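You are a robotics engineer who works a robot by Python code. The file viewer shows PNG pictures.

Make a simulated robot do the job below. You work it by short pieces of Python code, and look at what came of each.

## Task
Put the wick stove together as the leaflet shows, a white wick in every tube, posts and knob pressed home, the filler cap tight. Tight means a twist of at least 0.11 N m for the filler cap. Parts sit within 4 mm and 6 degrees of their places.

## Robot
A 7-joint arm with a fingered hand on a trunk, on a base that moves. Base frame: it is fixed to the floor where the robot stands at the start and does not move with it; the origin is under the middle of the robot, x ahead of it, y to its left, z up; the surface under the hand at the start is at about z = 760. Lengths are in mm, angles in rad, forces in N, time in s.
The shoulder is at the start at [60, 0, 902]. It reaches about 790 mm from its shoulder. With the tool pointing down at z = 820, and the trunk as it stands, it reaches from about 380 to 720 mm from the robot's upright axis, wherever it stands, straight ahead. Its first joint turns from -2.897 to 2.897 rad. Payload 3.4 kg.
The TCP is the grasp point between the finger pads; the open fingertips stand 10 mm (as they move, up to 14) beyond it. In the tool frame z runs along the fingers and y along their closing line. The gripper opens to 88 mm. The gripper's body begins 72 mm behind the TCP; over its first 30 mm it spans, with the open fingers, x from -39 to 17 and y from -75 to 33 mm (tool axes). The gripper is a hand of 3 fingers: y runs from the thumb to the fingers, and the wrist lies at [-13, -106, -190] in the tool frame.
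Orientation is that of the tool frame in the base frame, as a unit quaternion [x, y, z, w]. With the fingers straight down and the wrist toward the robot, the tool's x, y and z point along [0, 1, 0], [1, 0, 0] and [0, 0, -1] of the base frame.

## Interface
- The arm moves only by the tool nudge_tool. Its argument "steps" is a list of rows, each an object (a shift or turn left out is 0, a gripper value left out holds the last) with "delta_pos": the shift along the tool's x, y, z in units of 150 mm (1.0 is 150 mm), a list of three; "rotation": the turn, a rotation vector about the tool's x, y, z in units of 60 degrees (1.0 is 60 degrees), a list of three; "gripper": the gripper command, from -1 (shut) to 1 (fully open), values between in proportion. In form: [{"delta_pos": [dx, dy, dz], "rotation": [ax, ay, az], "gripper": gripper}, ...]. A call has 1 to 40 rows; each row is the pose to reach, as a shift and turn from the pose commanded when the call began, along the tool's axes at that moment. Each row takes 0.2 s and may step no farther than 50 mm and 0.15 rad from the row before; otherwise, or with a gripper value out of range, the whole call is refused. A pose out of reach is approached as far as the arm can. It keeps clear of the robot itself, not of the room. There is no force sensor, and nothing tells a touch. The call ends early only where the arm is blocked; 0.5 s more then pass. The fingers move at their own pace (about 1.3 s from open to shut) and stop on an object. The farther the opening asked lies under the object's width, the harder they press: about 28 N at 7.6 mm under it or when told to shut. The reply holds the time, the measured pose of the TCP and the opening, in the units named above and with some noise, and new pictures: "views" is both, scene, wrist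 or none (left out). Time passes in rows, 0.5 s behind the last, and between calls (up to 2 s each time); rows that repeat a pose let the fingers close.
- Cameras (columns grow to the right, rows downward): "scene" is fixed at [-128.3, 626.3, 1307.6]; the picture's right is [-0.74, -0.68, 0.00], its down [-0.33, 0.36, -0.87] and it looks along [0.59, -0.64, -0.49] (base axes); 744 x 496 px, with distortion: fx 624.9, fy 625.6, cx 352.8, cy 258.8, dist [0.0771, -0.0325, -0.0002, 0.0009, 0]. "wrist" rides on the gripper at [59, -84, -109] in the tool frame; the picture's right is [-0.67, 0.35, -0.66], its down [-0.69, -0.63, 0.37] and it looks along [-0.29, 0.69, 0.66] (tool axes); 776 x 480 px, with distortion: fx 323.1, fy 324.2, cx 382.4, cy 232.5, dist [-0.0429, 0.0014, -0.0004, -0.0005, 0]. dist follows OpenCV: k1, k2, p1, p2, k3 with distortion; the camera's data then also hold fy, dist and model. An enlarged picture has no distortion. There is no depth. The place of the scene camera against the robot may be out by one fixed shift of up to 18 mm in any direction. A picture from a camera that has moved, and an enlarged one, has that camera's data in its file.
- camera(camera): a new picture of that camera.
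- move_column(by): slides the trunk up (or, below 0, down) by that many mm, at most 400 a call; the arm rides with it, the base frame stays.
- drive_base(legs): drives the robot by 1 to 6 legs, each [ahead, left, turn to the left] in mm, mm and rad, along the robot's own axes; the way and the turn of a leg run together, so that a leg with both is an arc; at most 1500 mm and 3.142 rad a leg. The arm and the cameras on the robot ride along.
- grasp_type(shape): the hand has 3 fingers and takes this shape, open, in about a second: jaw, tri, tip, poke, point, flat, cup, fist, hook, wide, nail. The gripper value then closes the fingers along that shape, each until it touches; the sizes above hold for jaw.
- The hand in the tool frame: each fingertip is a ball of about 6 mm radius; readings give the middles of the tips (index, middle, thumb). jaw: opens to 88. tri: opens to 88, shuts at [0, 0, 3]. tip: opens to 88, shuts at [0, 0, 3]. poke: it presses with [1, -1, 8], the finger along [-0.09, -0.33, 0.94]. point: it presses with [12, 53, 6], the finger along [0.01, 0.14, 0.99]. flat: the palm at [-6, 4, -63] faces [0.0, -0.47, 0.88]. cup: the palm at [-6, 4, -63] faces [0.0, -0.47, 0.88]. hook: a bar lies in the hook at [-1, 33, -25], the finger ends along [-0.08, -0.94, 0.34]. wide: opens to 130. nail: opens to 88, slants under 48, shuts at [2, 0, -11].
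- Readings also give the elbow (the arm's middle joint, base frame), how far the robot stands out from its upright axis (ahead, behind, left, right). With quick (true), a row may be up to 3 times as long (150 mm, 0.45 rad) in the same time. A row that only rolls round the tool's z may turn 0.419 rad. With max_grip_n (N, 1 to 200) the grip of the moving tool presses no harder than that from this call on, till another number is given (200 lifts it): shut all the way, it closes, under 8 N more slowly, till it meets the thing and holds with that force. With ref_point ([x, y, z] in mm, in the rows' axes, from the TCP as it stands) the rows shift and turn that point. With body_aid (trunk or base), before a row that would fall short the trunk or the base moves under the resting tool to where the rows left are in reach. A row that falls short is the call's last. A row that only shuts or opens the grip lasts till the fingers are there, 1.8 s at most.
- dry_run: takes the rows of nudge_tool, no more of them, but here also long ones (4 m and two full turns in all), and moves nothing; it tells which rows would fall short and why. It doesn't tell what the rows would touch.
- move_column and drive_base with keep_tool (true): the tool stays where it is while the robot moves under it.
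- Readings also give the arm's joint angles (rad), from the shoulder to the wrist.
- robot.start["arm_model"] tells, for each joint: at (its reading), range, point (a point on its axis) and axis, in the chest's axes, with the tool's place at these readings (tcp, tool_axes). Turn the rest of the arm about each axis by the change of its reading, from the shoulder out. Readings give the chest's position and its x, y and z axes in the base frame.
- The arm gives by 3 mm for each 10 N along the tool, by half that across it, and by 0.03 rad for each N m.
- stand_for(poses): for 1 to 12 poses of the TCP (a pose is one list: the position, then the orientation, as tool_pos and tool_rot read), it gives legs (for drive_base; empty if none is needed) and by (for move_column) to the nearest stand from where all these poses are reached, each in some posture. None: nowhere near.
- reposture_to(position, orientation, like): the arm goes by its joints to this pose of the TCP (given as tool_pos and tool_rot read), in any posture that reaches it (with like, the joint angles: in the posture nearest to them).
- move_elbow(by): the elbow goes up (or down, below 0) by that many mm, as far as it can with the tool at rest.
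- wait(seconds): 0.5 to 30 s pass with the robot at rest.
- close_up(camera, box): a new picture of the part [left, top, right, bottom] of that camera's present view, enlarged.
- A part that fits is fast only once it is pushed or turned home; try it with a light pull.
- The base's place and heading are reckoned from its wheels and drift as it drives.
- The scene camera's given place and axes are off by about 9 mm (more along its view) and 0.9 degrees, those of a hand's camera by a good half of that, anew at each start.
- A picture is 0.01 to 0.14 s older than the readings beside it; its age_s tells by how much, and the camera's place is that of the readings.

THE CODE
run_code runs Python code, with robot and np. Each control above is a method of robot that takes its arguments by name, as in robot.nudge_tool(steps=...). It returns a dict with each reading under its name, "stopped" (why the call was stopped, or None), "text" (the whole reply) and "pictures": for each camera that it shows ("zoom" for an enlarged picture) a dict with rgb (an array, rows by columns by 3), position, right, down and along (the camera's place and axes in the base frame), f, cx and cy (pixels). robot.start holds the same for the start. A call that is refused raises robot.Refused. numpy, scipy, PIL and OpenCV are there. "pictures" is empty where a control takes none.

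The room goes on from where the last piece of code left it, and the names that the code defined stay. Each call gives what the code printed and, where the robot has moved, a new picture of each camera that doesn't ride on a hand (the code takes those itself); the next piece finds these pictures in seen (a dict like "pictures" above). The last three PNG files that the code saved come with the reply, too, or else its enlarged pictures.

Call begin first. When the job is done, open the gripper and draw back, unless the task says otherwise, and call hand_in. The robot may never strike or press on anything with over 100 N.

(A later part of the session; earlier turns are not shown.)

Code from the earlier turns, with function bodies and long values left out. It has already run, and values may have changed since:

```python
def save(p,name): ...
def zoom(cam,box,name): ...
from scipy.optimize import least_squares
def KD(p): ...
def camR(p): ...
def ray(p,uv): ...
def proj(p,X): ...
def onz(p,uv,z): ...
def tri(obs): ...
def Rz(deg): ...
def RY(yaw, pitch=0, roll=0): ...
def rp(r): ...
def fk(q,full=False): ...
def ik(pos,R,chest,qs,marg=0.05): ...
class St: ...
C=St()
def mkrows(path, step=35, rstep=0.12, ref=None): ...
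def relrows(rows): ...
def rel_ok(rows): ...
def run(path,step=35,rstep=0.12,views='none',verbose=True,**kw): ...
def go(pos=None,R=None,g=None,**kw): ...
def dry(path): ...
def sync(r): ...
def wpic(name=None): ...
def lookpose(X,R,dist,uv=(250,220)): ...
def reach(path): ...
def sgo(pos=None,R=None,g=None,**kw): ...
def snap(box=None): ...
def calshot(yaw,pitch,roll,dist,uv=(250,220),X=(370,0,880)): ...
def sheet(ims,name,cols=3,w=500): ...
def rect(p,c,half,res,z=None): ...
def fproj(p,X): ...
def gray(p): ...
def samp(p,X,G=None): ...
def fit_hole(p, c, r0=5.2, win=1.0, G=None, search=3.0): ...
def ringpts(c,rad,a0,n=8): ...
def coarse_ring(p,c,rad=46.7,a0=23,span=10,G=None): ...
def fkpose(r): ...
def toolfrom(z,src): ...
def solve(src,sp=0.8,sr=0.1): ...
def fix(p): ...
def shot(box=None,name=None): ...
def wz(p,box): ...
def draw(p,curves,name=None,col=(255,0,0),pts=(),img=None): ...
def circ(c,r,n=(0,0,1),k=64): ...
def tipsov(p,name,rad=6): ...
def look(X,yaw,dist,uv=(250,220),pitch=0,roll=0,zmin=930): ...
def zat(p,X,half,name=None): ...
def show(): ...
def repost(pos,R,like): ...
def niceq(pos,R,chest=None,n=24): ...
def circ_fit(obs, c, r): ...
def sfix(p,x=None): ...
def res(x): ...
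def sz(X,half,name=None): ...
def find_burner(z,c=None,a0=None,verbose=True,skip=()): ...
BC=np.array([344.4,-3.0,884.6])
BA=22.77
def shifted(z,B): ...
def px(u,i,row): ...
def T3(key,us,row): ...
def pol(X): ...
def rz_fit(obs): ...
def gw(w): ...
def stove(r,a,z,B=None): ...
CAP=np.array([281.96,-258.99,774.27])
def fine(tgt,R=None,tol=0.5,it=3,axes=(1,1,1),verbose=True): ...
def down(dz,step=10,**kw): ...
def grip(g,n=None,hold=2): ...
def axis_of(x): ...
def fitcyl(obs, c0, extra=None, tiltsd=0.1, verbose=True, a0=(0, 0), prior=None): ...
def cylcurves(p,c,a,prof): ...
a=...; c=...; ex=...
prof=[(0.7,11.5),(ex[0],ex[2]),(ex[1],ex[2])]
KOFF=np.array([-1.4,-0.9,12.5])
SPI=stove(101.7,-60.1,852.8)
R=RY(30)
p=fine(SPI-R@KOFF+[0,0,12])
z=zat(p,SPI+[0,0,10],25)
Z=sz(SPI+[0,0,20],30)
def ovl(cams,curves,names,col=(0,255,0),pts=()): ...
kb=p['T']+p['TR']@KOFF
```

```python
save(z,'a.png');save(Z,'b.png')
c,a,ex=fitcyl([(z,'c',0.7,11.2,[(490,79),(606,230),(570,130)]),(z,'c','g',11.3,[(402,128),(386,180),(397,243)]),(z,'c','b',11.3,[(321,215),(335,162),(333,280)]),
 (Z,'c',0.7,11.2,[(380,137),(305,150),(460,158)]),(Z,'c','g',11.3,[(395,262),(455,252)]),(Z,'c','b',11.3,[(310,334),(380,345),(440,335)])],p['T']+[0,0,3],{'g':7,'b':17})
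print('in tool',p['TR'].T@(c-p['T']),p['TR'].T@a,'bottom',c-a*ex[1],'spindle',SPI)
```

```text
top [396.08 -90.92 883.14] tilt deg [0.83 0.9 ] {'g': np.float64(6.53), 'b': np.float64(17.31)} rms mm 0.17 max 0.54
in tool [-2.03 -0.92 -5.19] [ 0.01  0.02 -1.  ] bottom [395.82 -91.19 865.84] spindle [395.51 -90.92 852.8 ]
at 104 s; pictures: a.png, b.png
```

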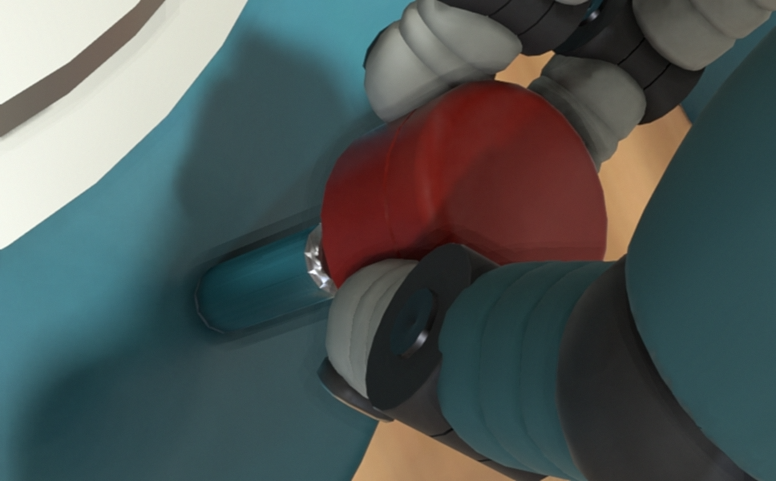

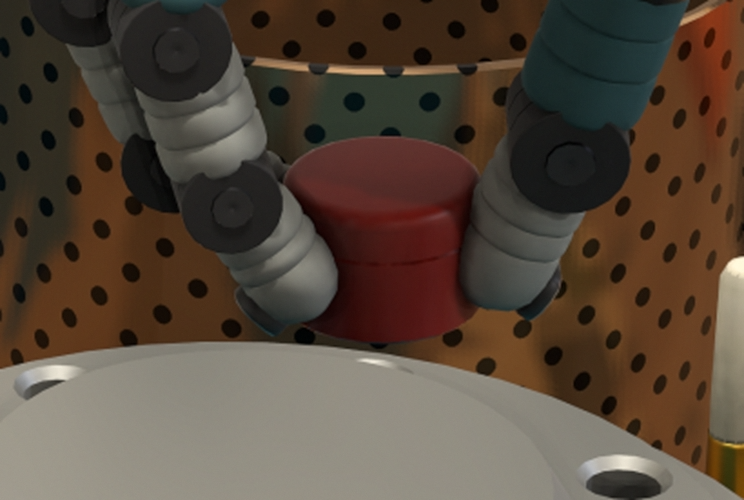

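```python
down(10,step=4);p=shot();print(p['T'],p['T']-C.pos)
z1=zat(p,SPI,25,'a.png')
down(9,step=2);p=shot();print(p['T'],p['T']-C.pos,p['r']['fingertips'])
z=zat(p,SPI,25)
ovl([z],[circ(SPI-[0,0,22.5],3.7),circ(SPI+[0,0,6],11.3),circ(SPI+[0,0,-10.5],11.3)],['b.png'])
```

```text
t 105.2 pos [396.3 -88.1 865.8] err [ 1.45  0.26 -1.74] rerr [ 0.3  -0.17  0.1 ] w 12.8 q [ 0.64  0.53  0.32  1.78  0.71  0.56 -1.48] elb [  62.  -87. 1231.] chest 1022.4
[396.58 -88.88 867.16] [ 1.72 -0.53 -0.38]
t 107.0 pos [396.1 -88.6 858.1] err [ 1.25 -0.24 -0.44] rerr [ 0.3  -0.17  0.1 ] w 11.8 q [ 0.65  0.55  0.32  1.78  0.72  0.54 -1.5 ] elb [  65.  -90. 1228.] chest 1022.4
[396.45 -88.79 858.48] [ 1.6  -0.43 -0.06] [[7.8, 7.6, 3.1], [-7.9, 12.2, 3.1], [-0.8, -16.5, 2.0]]
at 108 s; pictures: scene, a.png, b.png
```

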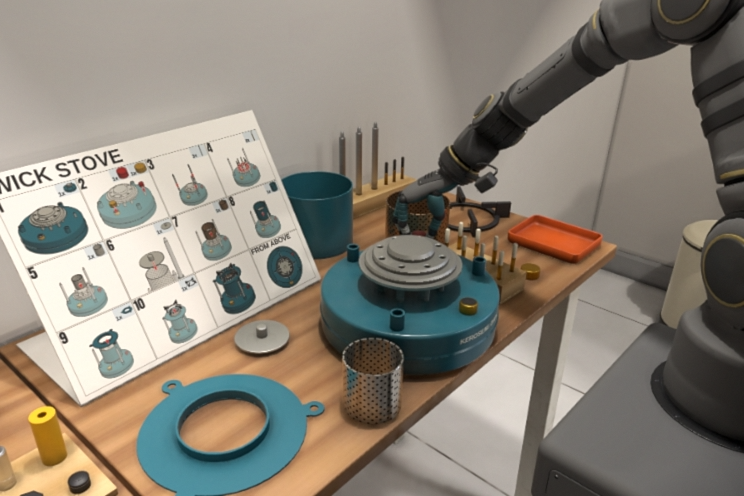

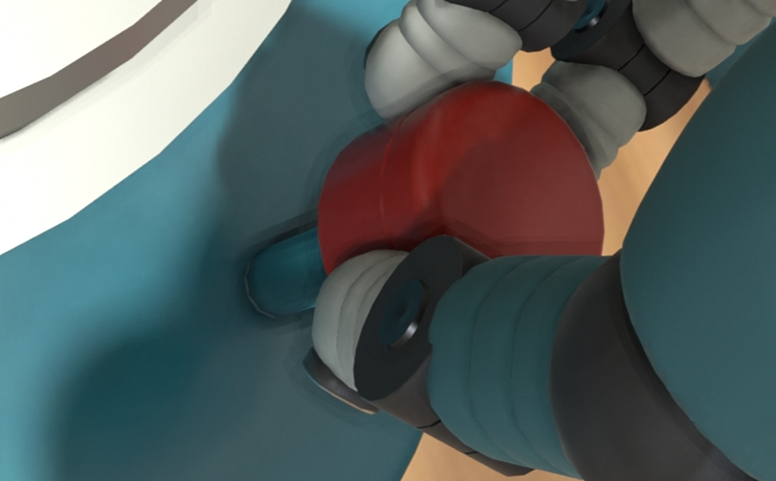

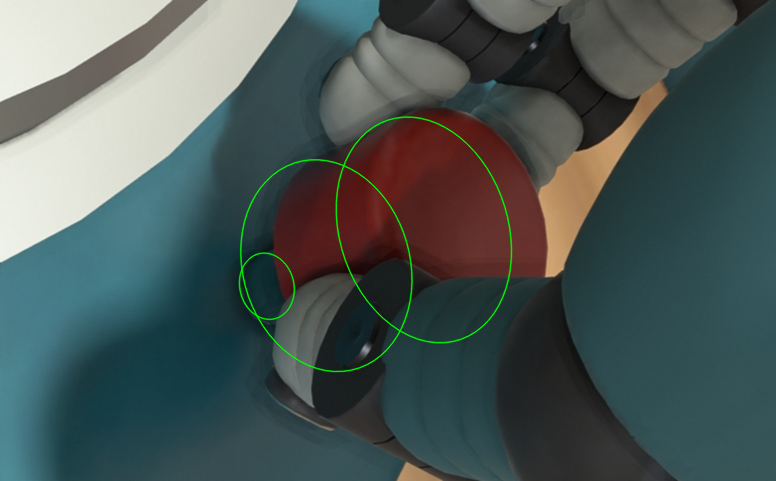

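```python
ims=[]
for i in range(4):
    down(3,step=1.5,verbose=False);p=shot();print(C.pos[2].round(1),p['T'],p['T']-C.pos,p['r']['fingertips'])
    z=zat(p,SPI,25);ims.append(draw(z,[circ(SPI-[0,0,22.5],3.7),circ(SPI+[0,0,6],11.3),circ(SPI+[0,0,-10.5],11.3)],None,(0,255,0)))
sheet(ims,'a.png',2,600)
```

```text
855.5 [396.96 -86.85 854.79] [ 2.11  1.51 -0.75] [[5.8, 7.6, 2.9], [-7.9, 12.2, 3.1], [-0.8, -16.5, 2.0]]
852.5 [396.14 -86.53 854.3 ] [1.29 1.83 1.76] [[5.8, 7.6, 2.9], [-7.9, 12.2, 3.1], [0.1, -16.2, 1.6]]
849.5 [394.88 -86.85 854.17] [0.03 1.51 4.63] [[8.8, 3.7, 1.3], [-7.9, 12.2, 3.1], [-0.7, -15.1, 2.4]]
846.5 [395.37 -87.37 851.54] [0.52 0.98 5.  ] [[9.9, 1.6, 0.8], [-7.9, 11.6, 2.3], [0.6, -15.7, 2.4]]
at 112 s; pictures: scene, a.png
```

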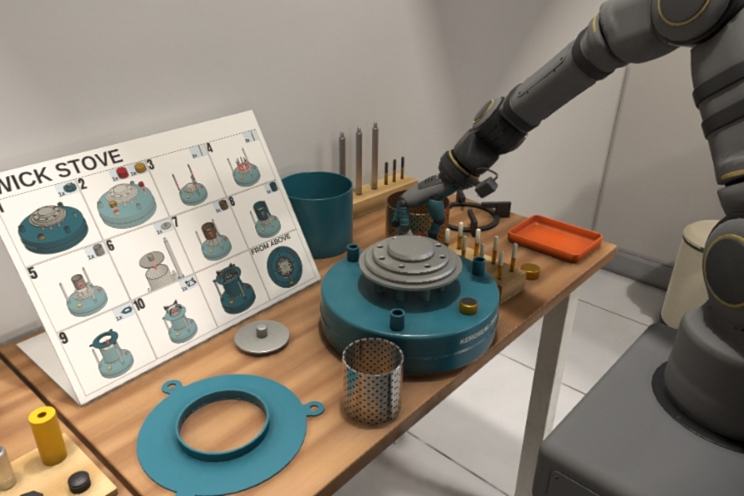

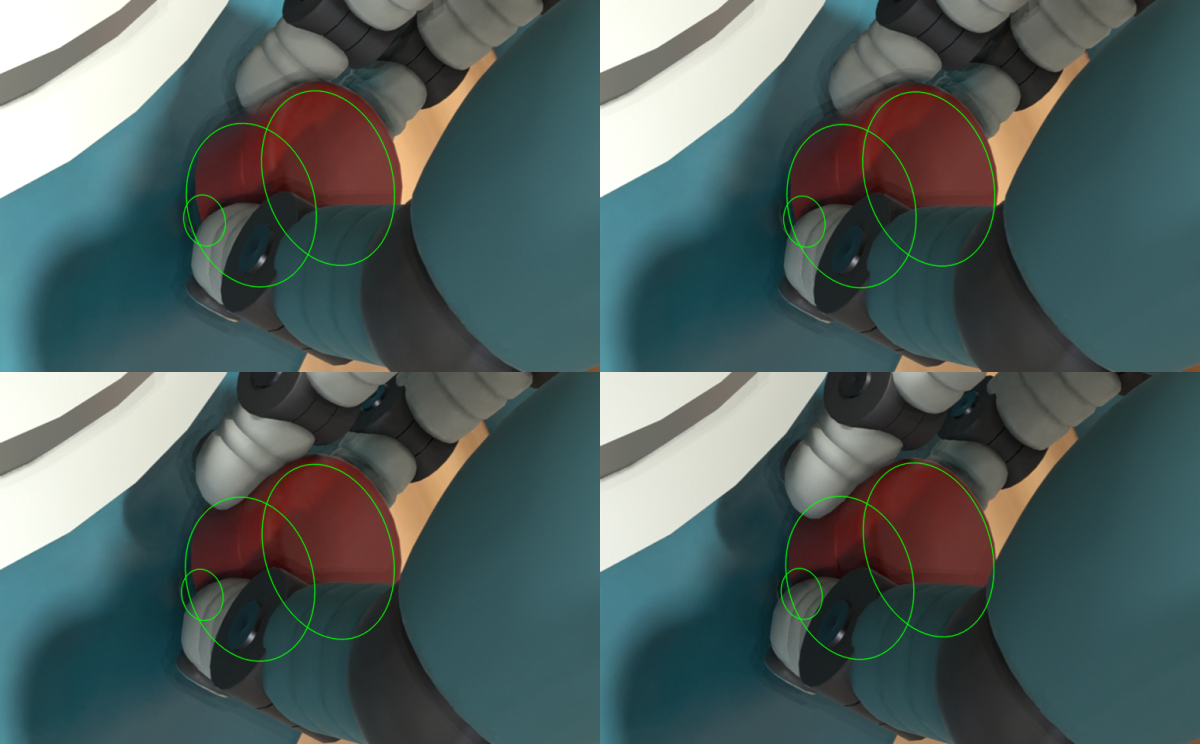

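```python
go(C.pos+[0,0,4],verbose=False);grip(gw(38));go(C.pos+[0,0,45],step=15)
r=robot.grasp_type(shape='poke');print(r['fingertips'],r['width'])
r=grip(-1)
p=shot(name='a.png');b=find_burner(zat(p,BC,60));z=zat(p,SPI,25)
S_=stove(101.7,-60.1,852.8,b)
ovl([z],[circ(S_-[0,0,22.5],3.7),circ(S_+[0,0,6],11.3),circ(S_+[0,0,-10.5],11.3)],['b.png'])
```

```text
grip w 38.6 [[7.6, 24.5, 4.6], [-7.3, 25.2, 3.2], [-0.4, -26.3, 3.2]]
t 115.9 pos [394.7 -89.  893.8] err [-0.15 -0.64 -1.74] rerr [ 0.4  -0.23 -0.  ] w 38.6 q [ 0.63  0.46  0.3   1.77  0.68  0.62 -1.41] elb [  50.  -77. 1242.] chest 1022.8
[[1.2, 4.5, 3.8], [-7.9, -1.7, -36.7], [10.2, 2.9, -32.2]] 0.0
grip w 0.0 [[2.2, 0.3, 2.4], [-8.6, -3.6, -38.6], [4.6, -2.0, -35.3]]
burner [346.69  -7.75 883.8   21.67] n 7 rms 0.12
at 119 s; pictures: scene, a.png, b.png
```

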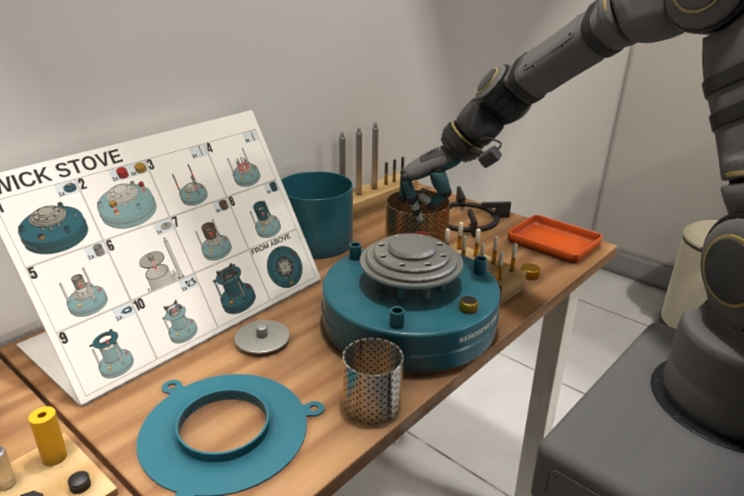

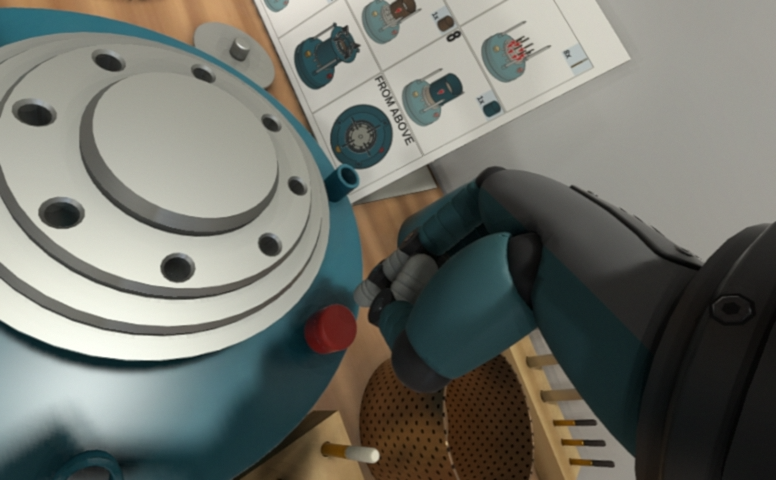

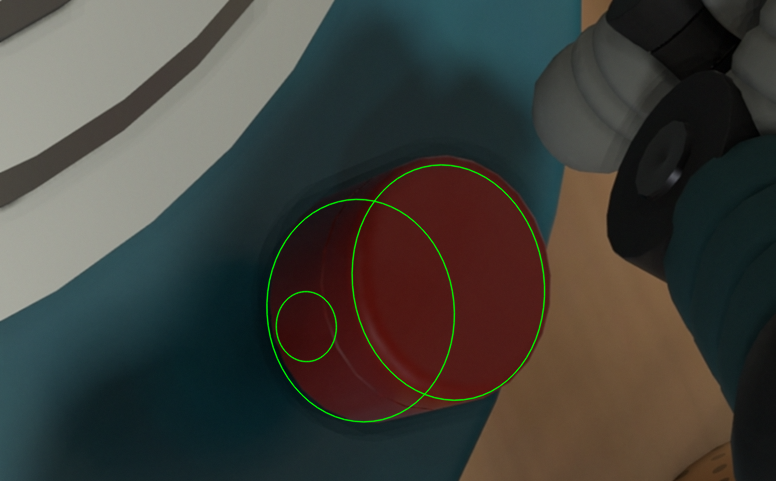

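```python
def setB(b):
    global BC,BA
    BC=np.array([b[0],b[1],884.6]);BA=b[3]
setB(b);zk0=z;b0=b
KT=stove(101.7,-60.1,859.5);tip=np.array([2.0,0,8.4])
go(KT-C.R@tip+[0,0,6],step=15);p=fine(KT-C.R@tip+[0,0,4],it=2,tol=0.8)
for i in range(4):
    down(4,step=2,verbose=False);p=shot();print(C.pos[2].round(1),p['T'],p['T']-C.pos,p['r']['fingertips'][0])
zat(p,KT,25,'a.png')
go(C.pos+[0,0,16],step=4);go(C.pos+[0,0,20],step=15)
p=shot();b=find_burner(zat(p,BC,60));z=zat(p,SPI,25)
S_=stove(101.7,-60.1,852.8,b)
ovl([z],[circ(S_-[0,0,22.5],3.7),circ(S_+[0,0,6],11.3),circ(S_+[0,0,-10.5],11.3)],['b.png'])
```

```text
t 119.7 pos [397.3 -98.8 874.3] err [ 0.21 -0.43  0.4 ] rerr [ 0.2  -0.11  0.16] w 0.0 q [ 0.65  0.53  0.3   1.75  0.69  0.59 -1.46] elb [  59.  -90. 1231.] chest 1022.8
fine 2 T [396.88 -98.44 870.58] e [0.21 0.07 1.32] off [ 0.83 -1.41 -0.74] tilt [ 0.25 -0.08  0.05]
867.3 [397.98 -97.21 870.44] [ 1.93 -0.17  3.11] [1.9, 0.4, 2.0]
863.3 [398.39 -96.23 869.65] [2.35 0.8  6.33] [1.8, -1.9, 1.8]
859.3 [398.25 -96.47 869.7 ] [ 2.2   0.56 10.38] [1.5, -0.5, 1.6]
855.3 [397.83 -96.88 869.29] [ 1.78  0.15 13.97] [1.5, -0.5, 1.6]
t 129.5 pos [397.1 -96.7 870.9] err [ 1.05  0.33 -0.42] rerr [-0.16 -0.04 -0.  ] w 0.0 q [ 0.65  0.53  0.3   1.76  0.68  0.58 -1.46] elb [  61.  -88. 1230.] chest 1022.9
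t 130.4 pos [396.4 -97.2 889.3] err [ 0.35 -0.17 -2.02] rerr [-0.1   0.06 -0.  ] w 0.0 q [ 0.64  0.48  0.29  1.75  0.66  0.62 -1.42] elb [  56.  -84. 1239.] chest 1023.0
burner [346.91  -8.64 883.62  21.6 ] n 7 rms 0.13
at 131 s; pictures: scene, a.png, b.png
```

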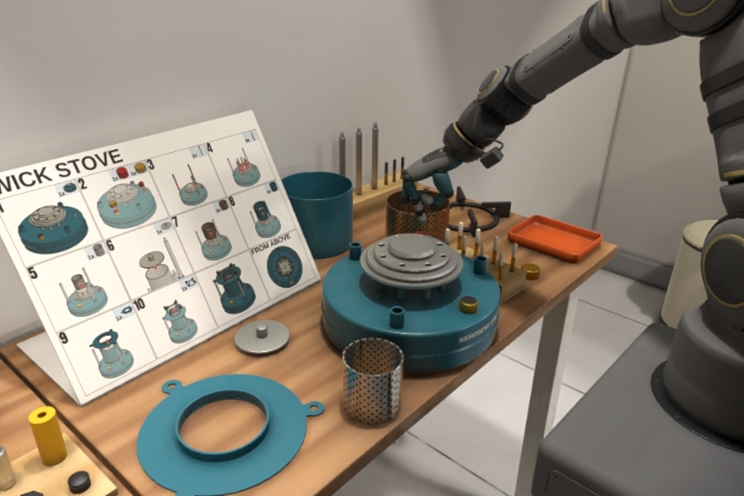

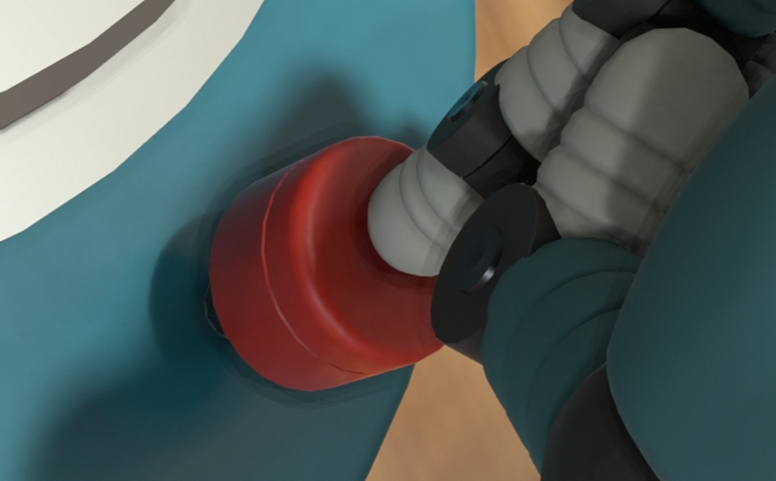

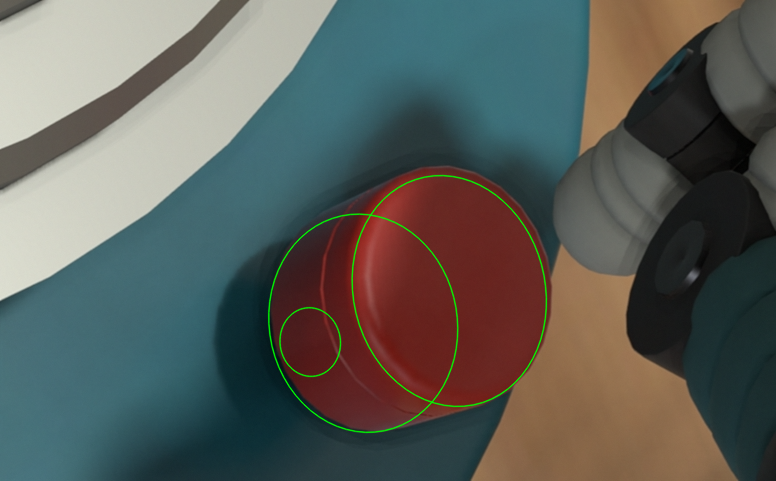

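```python
setB(b);FIL=stove(101.3,180,844.8);print(FIL)
for cz in (1022,930):
    for yaw in (60,75,90,105,120,-60,-90,-120):
        print(cz,yaw,niceq(FIL+[0,0,2],RY(yaw),(-133,0,cz),n=8))
go(C.pos+[0,0,45]);robot.grasp_type(shape='tri');C.grip=1
sgo((CAP[0],CAP[1],935),RY(0),g=gw(50));sgo(CAP+[0,0,45])
p=shot(name='a.png');z=zat(p,CAP,30);draw(z,[circ(CAP,15.5),circ(CAP-[0,0,14],16)],'b.png');print(p['r']['fingertips'],p['T'])
```

```text
[245.62  -7.05 844.8 ]
1022 60 [ 0.42  0.21  0.06  2.32  0.98  0.78 -2.19]
1022 75 [ 0.5   0.29  0.15  2.2   0.8   0.9  -2.25]
1022 90 [ 0.34  0.36  0.01  2.09  0.71  1.06 -2.37]
1022 105 [ 0.48  0.44  0.22  1.98  0.5   1.14 -2.41]
1022 120 [ 0.34  0.49  0.12  1.89  0.42  1.26 -2.55]
1022 -60 [-0.27  0.12  0.03  2.43 -1.06  0.74  2.22]
1022 -90 [-0.51  0.29 -0.21  2.21 -0.68  0.99  2.36]
1022 -120 [-0.3   0.43 -0.06  1.99 -0.45  1.24  2.6 ]
930 60 [ 0.3  -0.04 -0.06  2.24  0.79  0.99 -1.87]
930 75 [ 0.28  0.06 -0.07  2.13  0.72  1.14 -2.04]
930 90 [ 0.32  0.15 -0.01  2.02  0.64  1.28 -2.18]
930 105 [ 0.3   0.23  0.02  1.91  0.54  1.4  -2.32]
930 120 [ 0.49  0.31  0.29  1.82  0.39  1.48 -2.41]
930 -60 [-0.38 -0.15 -0.08  2.35 -0.82  0.96  1.85]
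930 -90 [-0.48  0.05 -0.17  2.14 -0.64  1.25  2.18]
930 -120 [-0.21  0.23  0.04  1.92 -0.45  1.49  2.5 ]
t 131.9 pos [394.8 -96.7 935.3] err [-1.25  0.33 -1.02] rerr [-0.1   0.06 -0.  ] w 0.0 q [ 0.61  0.4   0.27  1.71  0.61  0.73 -1.31] elb [  39.  -67. 1250.] chest 1023.0
t 134.7 pos [ 282.6 -259.6  932.6] err [ 0.64 -0.61 -2.4 ] rerr [0.08 0.24 0.  ] w 50.4 q [ 0.91  0.23  0.09  1.93  0.76  0.66 -1.37] elb [ -15.  -72. 1266.] chest 1023.0
t 136.1 pos [ 283.5 -261.   818.3] err [ 1.54 -2.01 -0.97] rerr [0.   0.32 0.08] w 50.4 q [ 1.02  0.51  0.22  1.99  1.07  0.41 -1.8 ] elb [  17. -128. 1232.] chest 1023.0
[[7.2, 29.8, 4.6], [-7.3, 30.8, 2.4], [-0.5, -31.0, 2.7]] [ 283.5  -260.94  819.35]
at 137 s; pictures: scene, a.png, b.png
```

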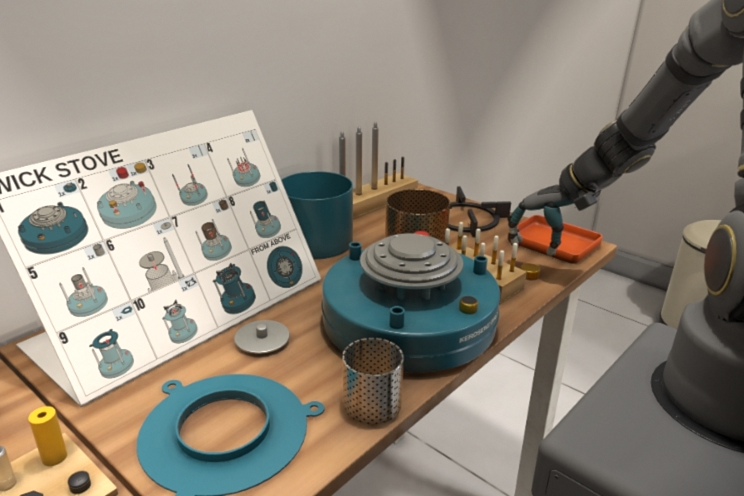

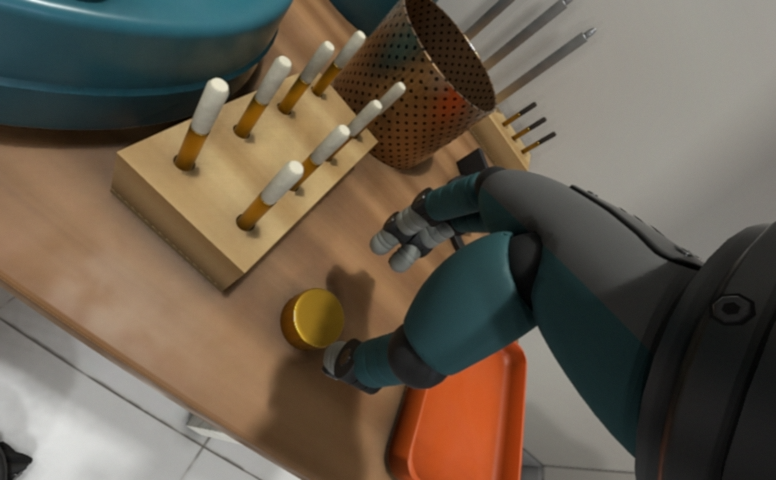

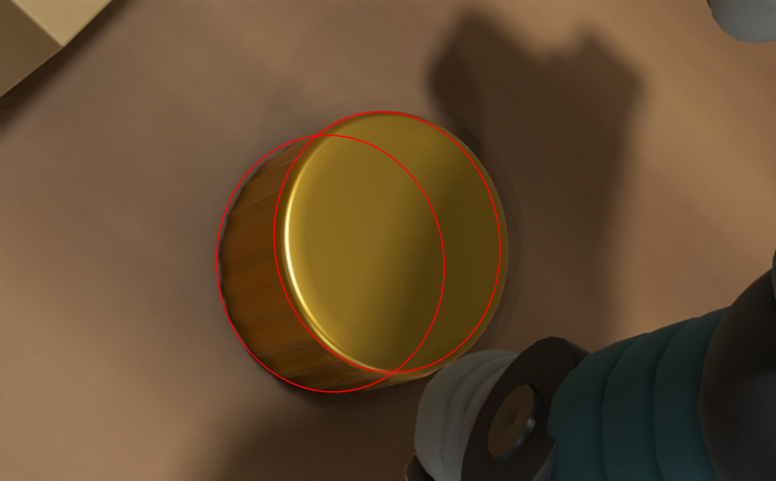

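```python
CAP=np.array([281.9,-259.5,775])
p=fine([CAP[0],CAP[1],795],it=1);down(22);p=fine([CAP[0],CAP[1],773],it=2,tol=0.7)
grip(-1,15)
go(C.pos+[0,0,25],step=10)
sgo([CAP[0],CAP[1],900])
p=shot();print(p['r']['width'],p['r']['fingertips'],p['T'])
z=zat(p,p['T'],28,'a.png');Z=sz(p['T'],30,'b.png')
```

```text
fine 1 T [ 281.96 -259.59  796.99] e [-0.06  0.09 -1.99] off [ 1.6  -2.04  2.17] tilt [ 0.14  0.18 -0.01]
t 139.5 pos [ 281.9 -257.7  772.8] err [ 1.55 -0.15 -0.02] rerr [0.   0.32 0.08] w 50.4 q [ 1.11  0.66  0.33  1.98  1.23  0.31 -2.05] elb [  19. -160. 1211.] chest 1023.0
fine 2 T [ 282.11 -260.1   772.42] e [-0.21  0.6   0.58] off [ 0.96 -0.77 -0.7 ] tilt [ 0.07  0.16 -0.01]
grip w 23.1 [[7.7, 17.6, 4.5], [-6.8, 16.4, 3.5], [-0.2, -19.5, 2.1]]
t 145.3 pos [ 279.8 -260.1  799.7] err [-1.35 -0.77  1.58] rerr [0.   0.32 0.  ] w 22.9 q [ 1.07  0.57  0.27  1.99  1.14  0.37 -1.91] elb [  15. -143. 1224.] chest 1023.0
t 146.5 pos [ 283.5 -260.1  898.9] err [ 1.6 -0.6 -1.1] rerr [0.   0.16 0.08] w 22.9 q [ 0.93  0.3   0.11  1.97  0.85  0.58 -1.49] elb [  -1.  -87. 1264.] chest 1023.0
22.9 [[7.7, 17.6, 4.5], [-6.8, 16.4, 3.5], [0.3, -19.3, 3.3]] [ 283.11 -260.18  899.99]
at 147 s; pictures: scene, a.png, b.png
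```

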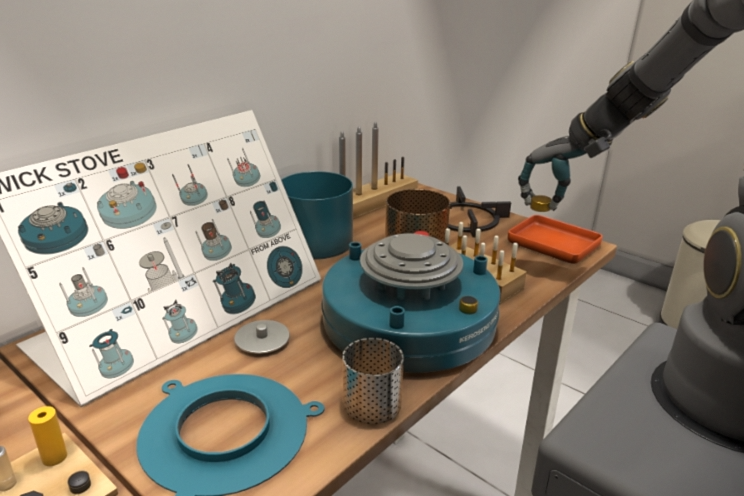

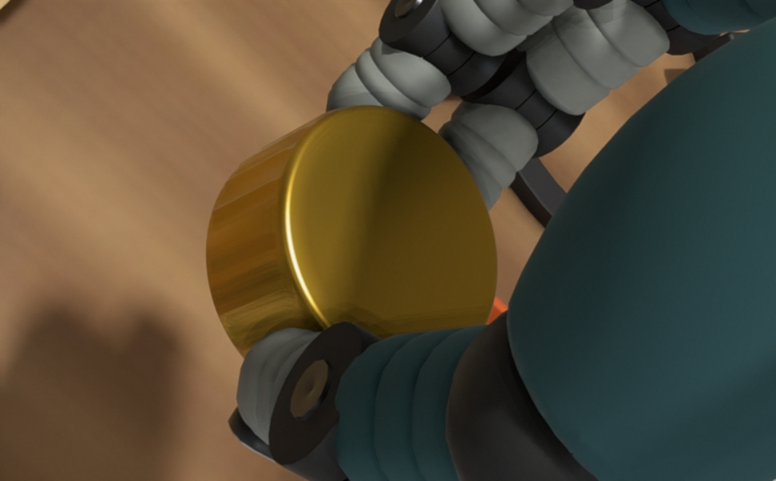

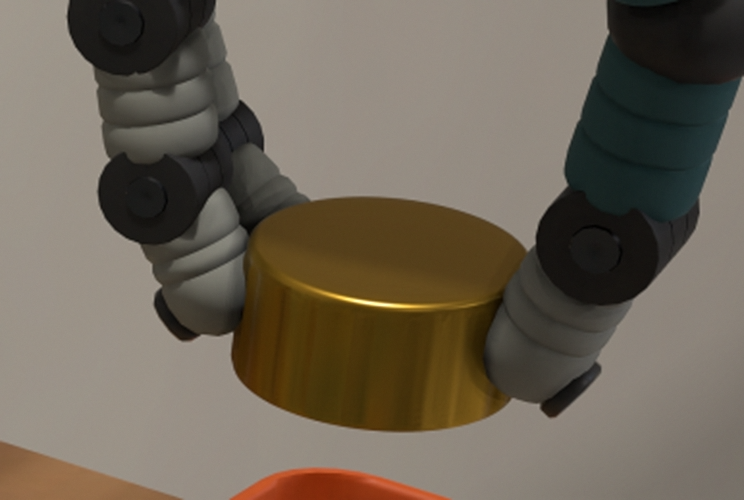

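```python
c,a,ex=fitcyl([(z,'c',0.6,'r1',[(370,106),(497,265),(440,134),(480,190),(288,220),(305,300)]),(z,'c','b','r',[(206,255),(222,187),(228,335)]),(z,'s',0,'r',[(285,133)]),
 (Z,'c',0.6,'r1',[(370,197),(290,207),(490,222),(385,306),(320,297)]),(Z,'c','b','r',[(240,378),(300,417),(400,432),(480,418)]),(Z,'s',0,'r',[(233,335)])],p['T']+[0,0,3],{'r1':15.3,'b':15,'r':16})
prof=[(0.6,ex[0]),(ex[1],ex[2])]
draw(z,cylcurves(z,c,a,prof),'a.png',(0,255,0));draw(Z,cylcurves(Z,c,a,prof),'b.png',(0,255,0))
print('in tool',p['TR'].T@(c-p['T']),p['TR'].T@a,'bottom',p['TR'].T@(c-a*ex[1]-p['T']))
```

```text
top [ 283.27 -260.29  901.5 ] tilt deg [2.06 0.79] {'r1': np.float64(16.1), 'b': np.float64(16.32), 'r': np.float64(15.74)} rms mm 0.38 max 1.05
in tool [-0.11  0.16 -1.51] [ 0.01  0.03 -1.  ] bottom [-0.34 -0.38 14.8 ]
at 147 s; pictures: a.png, b.png
```

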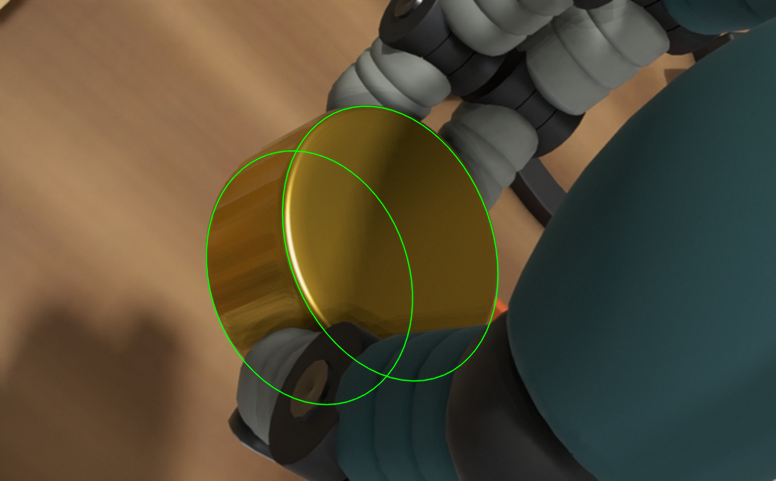

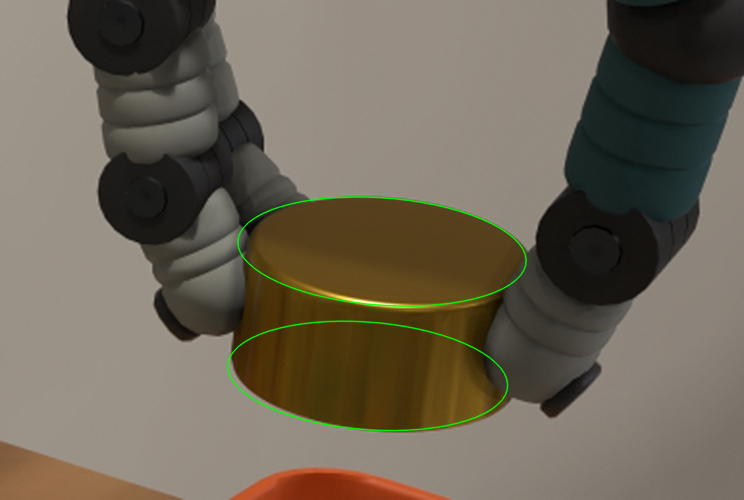

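```python
COFF=np.array([0,-0.4,14.3])
sgo([CAP[0],CAP[1],940]);R=RY(115)
sgo([270,-60,940],RY(75));sgo([FIL[0],FIL[1],925],R)
sgo(FIL-R@COFF+[0,0,25],step=15)
p=fine(FIL-R@COFF+[0,0,8],it=2)
z=zat(p,FIL+[0,0,8],30);Z=sz(FIL+[0,0,12],32)
kb=p['T']+p['TR']@COFF
ovl([z,Z],[circ(FIL,9.7),circ(FIL-[0,0,14.5],12.5),circ(kb,16),circ(kb+[0,0,15.5],15.7)],['a.png','b.png']);print(p['r']['fingertips']);save(p,'c.png')
```

```text
t 147.9 pos [ 282.4 -259.5  939.4] err [ 0.5  0.  -0.6] rerr [0.   0.16 0.08] w 23.3 q [ 0.9   0.22  0.08  1.93  0.75  0.67 -1.35] elb [ -16.  -71. 1268.] chest 1023.0
t 150.6 pos [270.  -61.6 940.1] err [ 0.  -1.6  0.1] rerr [ 0.13  0.1  -0.06] w 23.1 q [ 0.76  0.23  0.32  1.93  0.61  1.2  -2.04] elb [  -1.  -56. 1270.] chest 1023.0
t 152.3 pos [246.2  -6.6 924.6] err [ 0.58  0.45 -0.4 ] rerr [ 0.02 -0.11 -0.18] w 23.1 q [ 0.63  0.33  0.43  1.86  0.38  1.39 -2.35] elb [  28.  -58. 1256.] chest 1023.0
t 153.4 pos [246.   -6.5 884.3] err [0.55 0.19 0.2 ] rerr [ 0.11  0.02 -0.18] w 23.1 q [ 0.62  0.42  0.42  1.9   0.36  1.28 -2.38] elb [  43.  -67. 1249.] chest 1023.0
fine 2 T [245.95  -7.68 867.01] e [-0.5   1.    0.09] off [ 0.84 -1.67  0.41] tilt [ 0.06  0.03 -0.2 ]
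[[7.7, 17.6, 4.5], [-6.8, 16.6, 2.7], [1.3, -20.0, 2.1]]
at 156 s; pictures: scene, a.png, b.png, c.png
```

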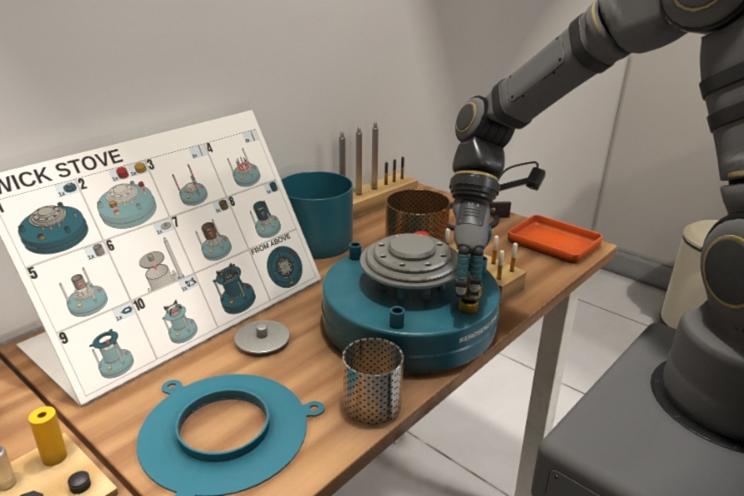

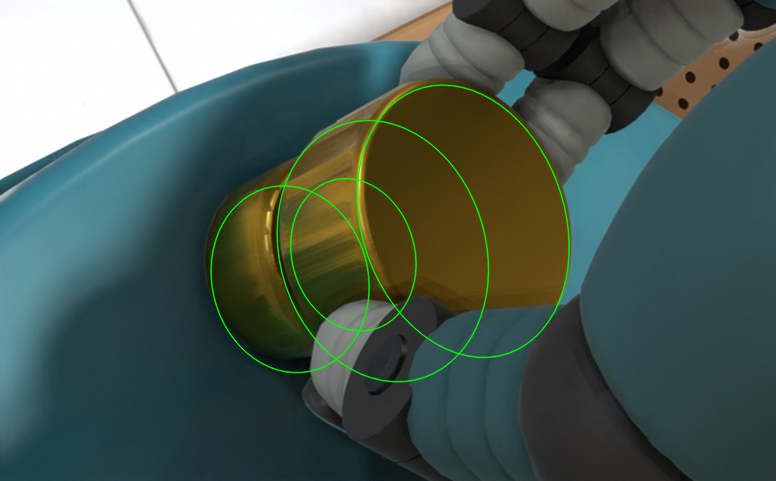

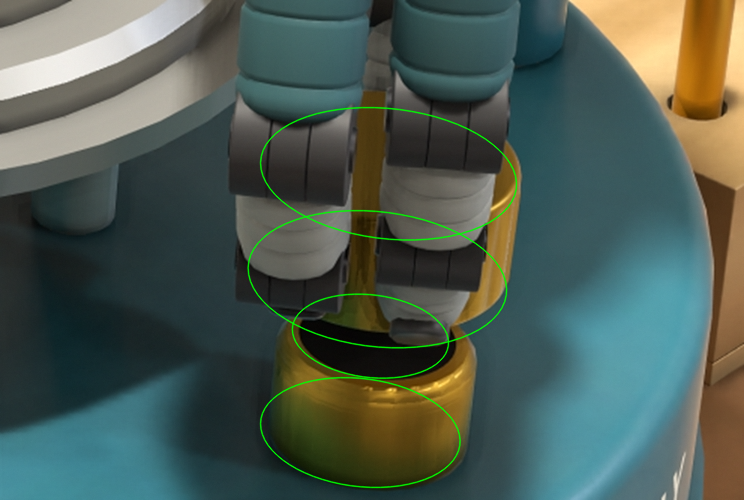

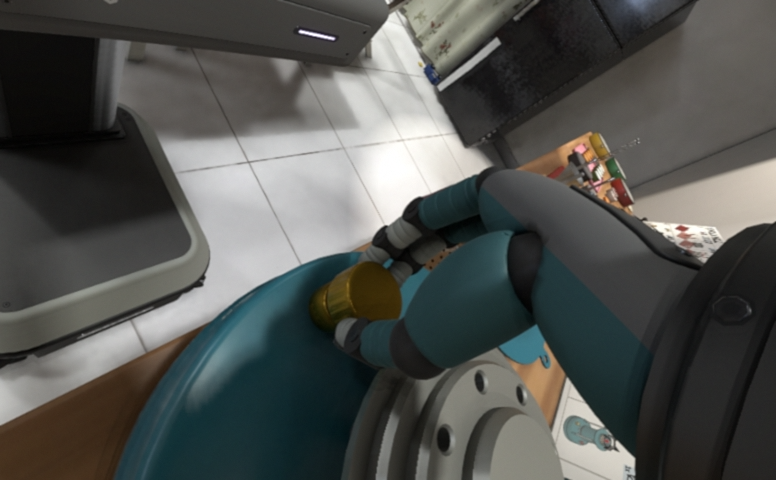

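```python
FIL=np.array([244.3,-6.8,844.8])
go(C.pos+[-1.3,0.9,-5],step=3);p=shot();print(p['T']+p['TR']@COFF)
ims=[]
for i in range(4):
    down(3,step=1.5,verbose=False);p=shot();print(C.pos[2].round(1),p['T']+p['TR']@COFF,p['T']-C.pos,p['r']['fingertips'])
    if p['T'][2]-C.pos[2]>1.5:break
z=zat(p,FIL+[0,0,2],28,'a.png');Z=sz(FIL+[0,0,8],32,'b.png')
```

```text
t 157.5 pos [244.6  -5.7 862. ] err [ 0.78 -0.59  0.4 ] rerr [ 0.11  0.02 -0.18] w 23.2 q [ 0.61  0.46  0.41  1.92  0.35  1.22 -2.4 ] elb [  52.  -70. 1243.] chest 1023.0
[244.5   -5.63 847.43]
858.6 [244.19  -7.05 843.28] [ 0.2  -1.58 -1.02] [[7.7, 17.6, 4.5], [-6.8, 16.6, 2.7], [1.3, -20.0, 2.1]]
855.6 [245.22  -5.32 841.43] [1.23 0.14 0.13] [[7.7, 17.6, 4.5], [-6.8, 16.6, 2.7], [1.3, -20.0, 2.1]]
852.6 [244.58  -5.29 838.96] [0.61 0.18 0.66] [[7.7, 17.6, 4.5], [-6.8, 16.6, 2.7], [1.3, -20.0, 2.1]]
849.6 [244.4   -4.95 835.58] [0.42 0.52 0.29] [[7.7, 17.6, 4.5], [-6.8, 16.6, 2.7], [1.3, -20.0, 2.1]]
at 163 s; pictures: scene, a.png, b.png
```

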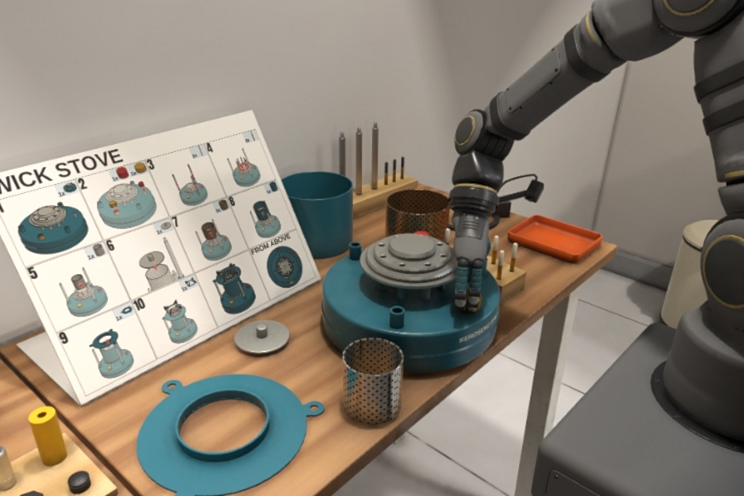

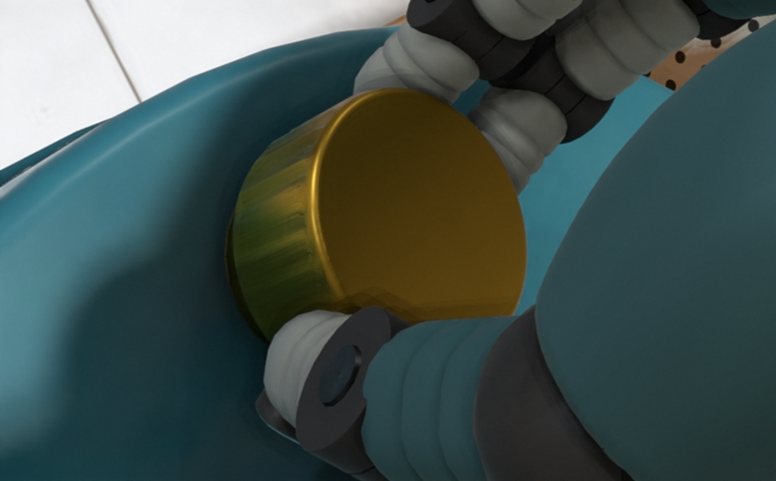

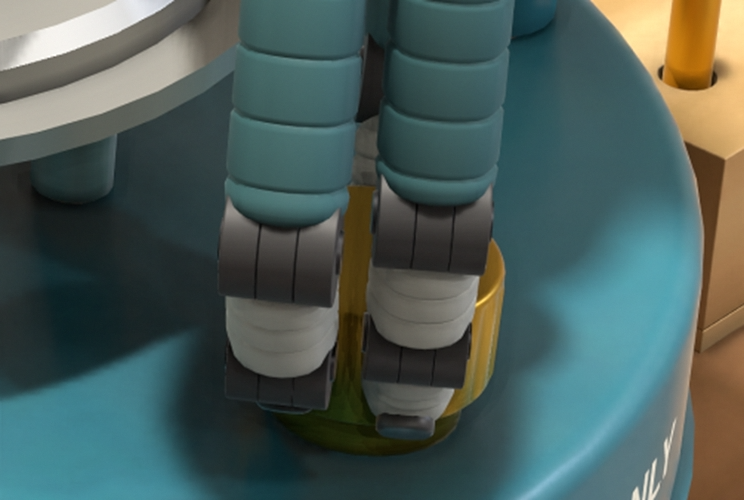

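```python
down(2,step=1,verbose=False);p=shot();print(C.pos[2].round(1),p['T']+p['TR']@COFF,p['T']-C.pos,p['r']['fingertips'])
def yaw_of(R): return np.degrees(np.arctan2(R[1,1],R[0,1]))
def turn(y1,ref,dz=0,rs=0.06):
    # rotate about the vertical through tool point ref
    y0=yaw_of(C.R);c=C.pos+C.R@ref;n=max(1,int(np.ceil(abs(np.radians(y1-y0))/rs)));path=[]
    for k in range(1,n+1):
        R=Rz((y1-y0)*k/n)@C.R;path.append((c-R@ref+[0,0,dz*k/n],R,None))
    return run(path,verbose=False)
Zt0=sz((350,0,850),110)
ims=[zat(p,FIL+[0,0,2],24)['rgb']]
for y in (100,85,72):
    turn(y,COFF,-0.2);p=shot();print(y,C.pos[2].round(1),p['T']+p['TR']@COFF,p['T']-C.pos,round(yaw_of(p['TR'])-y,2),p['r']['fingertips'])
    ims.append(zat(p,FIL+[0,0,2],24)['rgb'])
sheet(ims,'a.png',2,700);Z=sz(FIL+[10,0,15],40,'b.png')
```

```text
847.6 [244.55  -5.52 834.1 ] [ 0.56 -0.07  0.81] [[6.7, 17.7, 2.9], [-6.8, 16.6, 2.7], [1.3, -20.0, 2.1]]
100 847.4 [244.62  -4.74 834.34] [0.63 0.72 1.24] 0.01 [[6.7, 17.7, 2.9], [-6.5, 16.1, 2.7], [0.9, -21.3, 3.5]]
85 847.2 [244.5   -4.85 833.8 ] [0.49 0.61 0.9 ] 0.25 [[8.3, 16.2, 3.7], [-6.5, 16.1, 2.7], [0.0, -20.0, 3.5]]
72 847.0 [243.85  -5.35 833.55] [-0.14  0.11  0.85] -0.37 [[8.3, 16.2, 3.7], [-6.5, 16.1, 2.7], [-0.2, -21.2, 3.0]]
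at 170 s; pictures: scene, a.png, b.png
```

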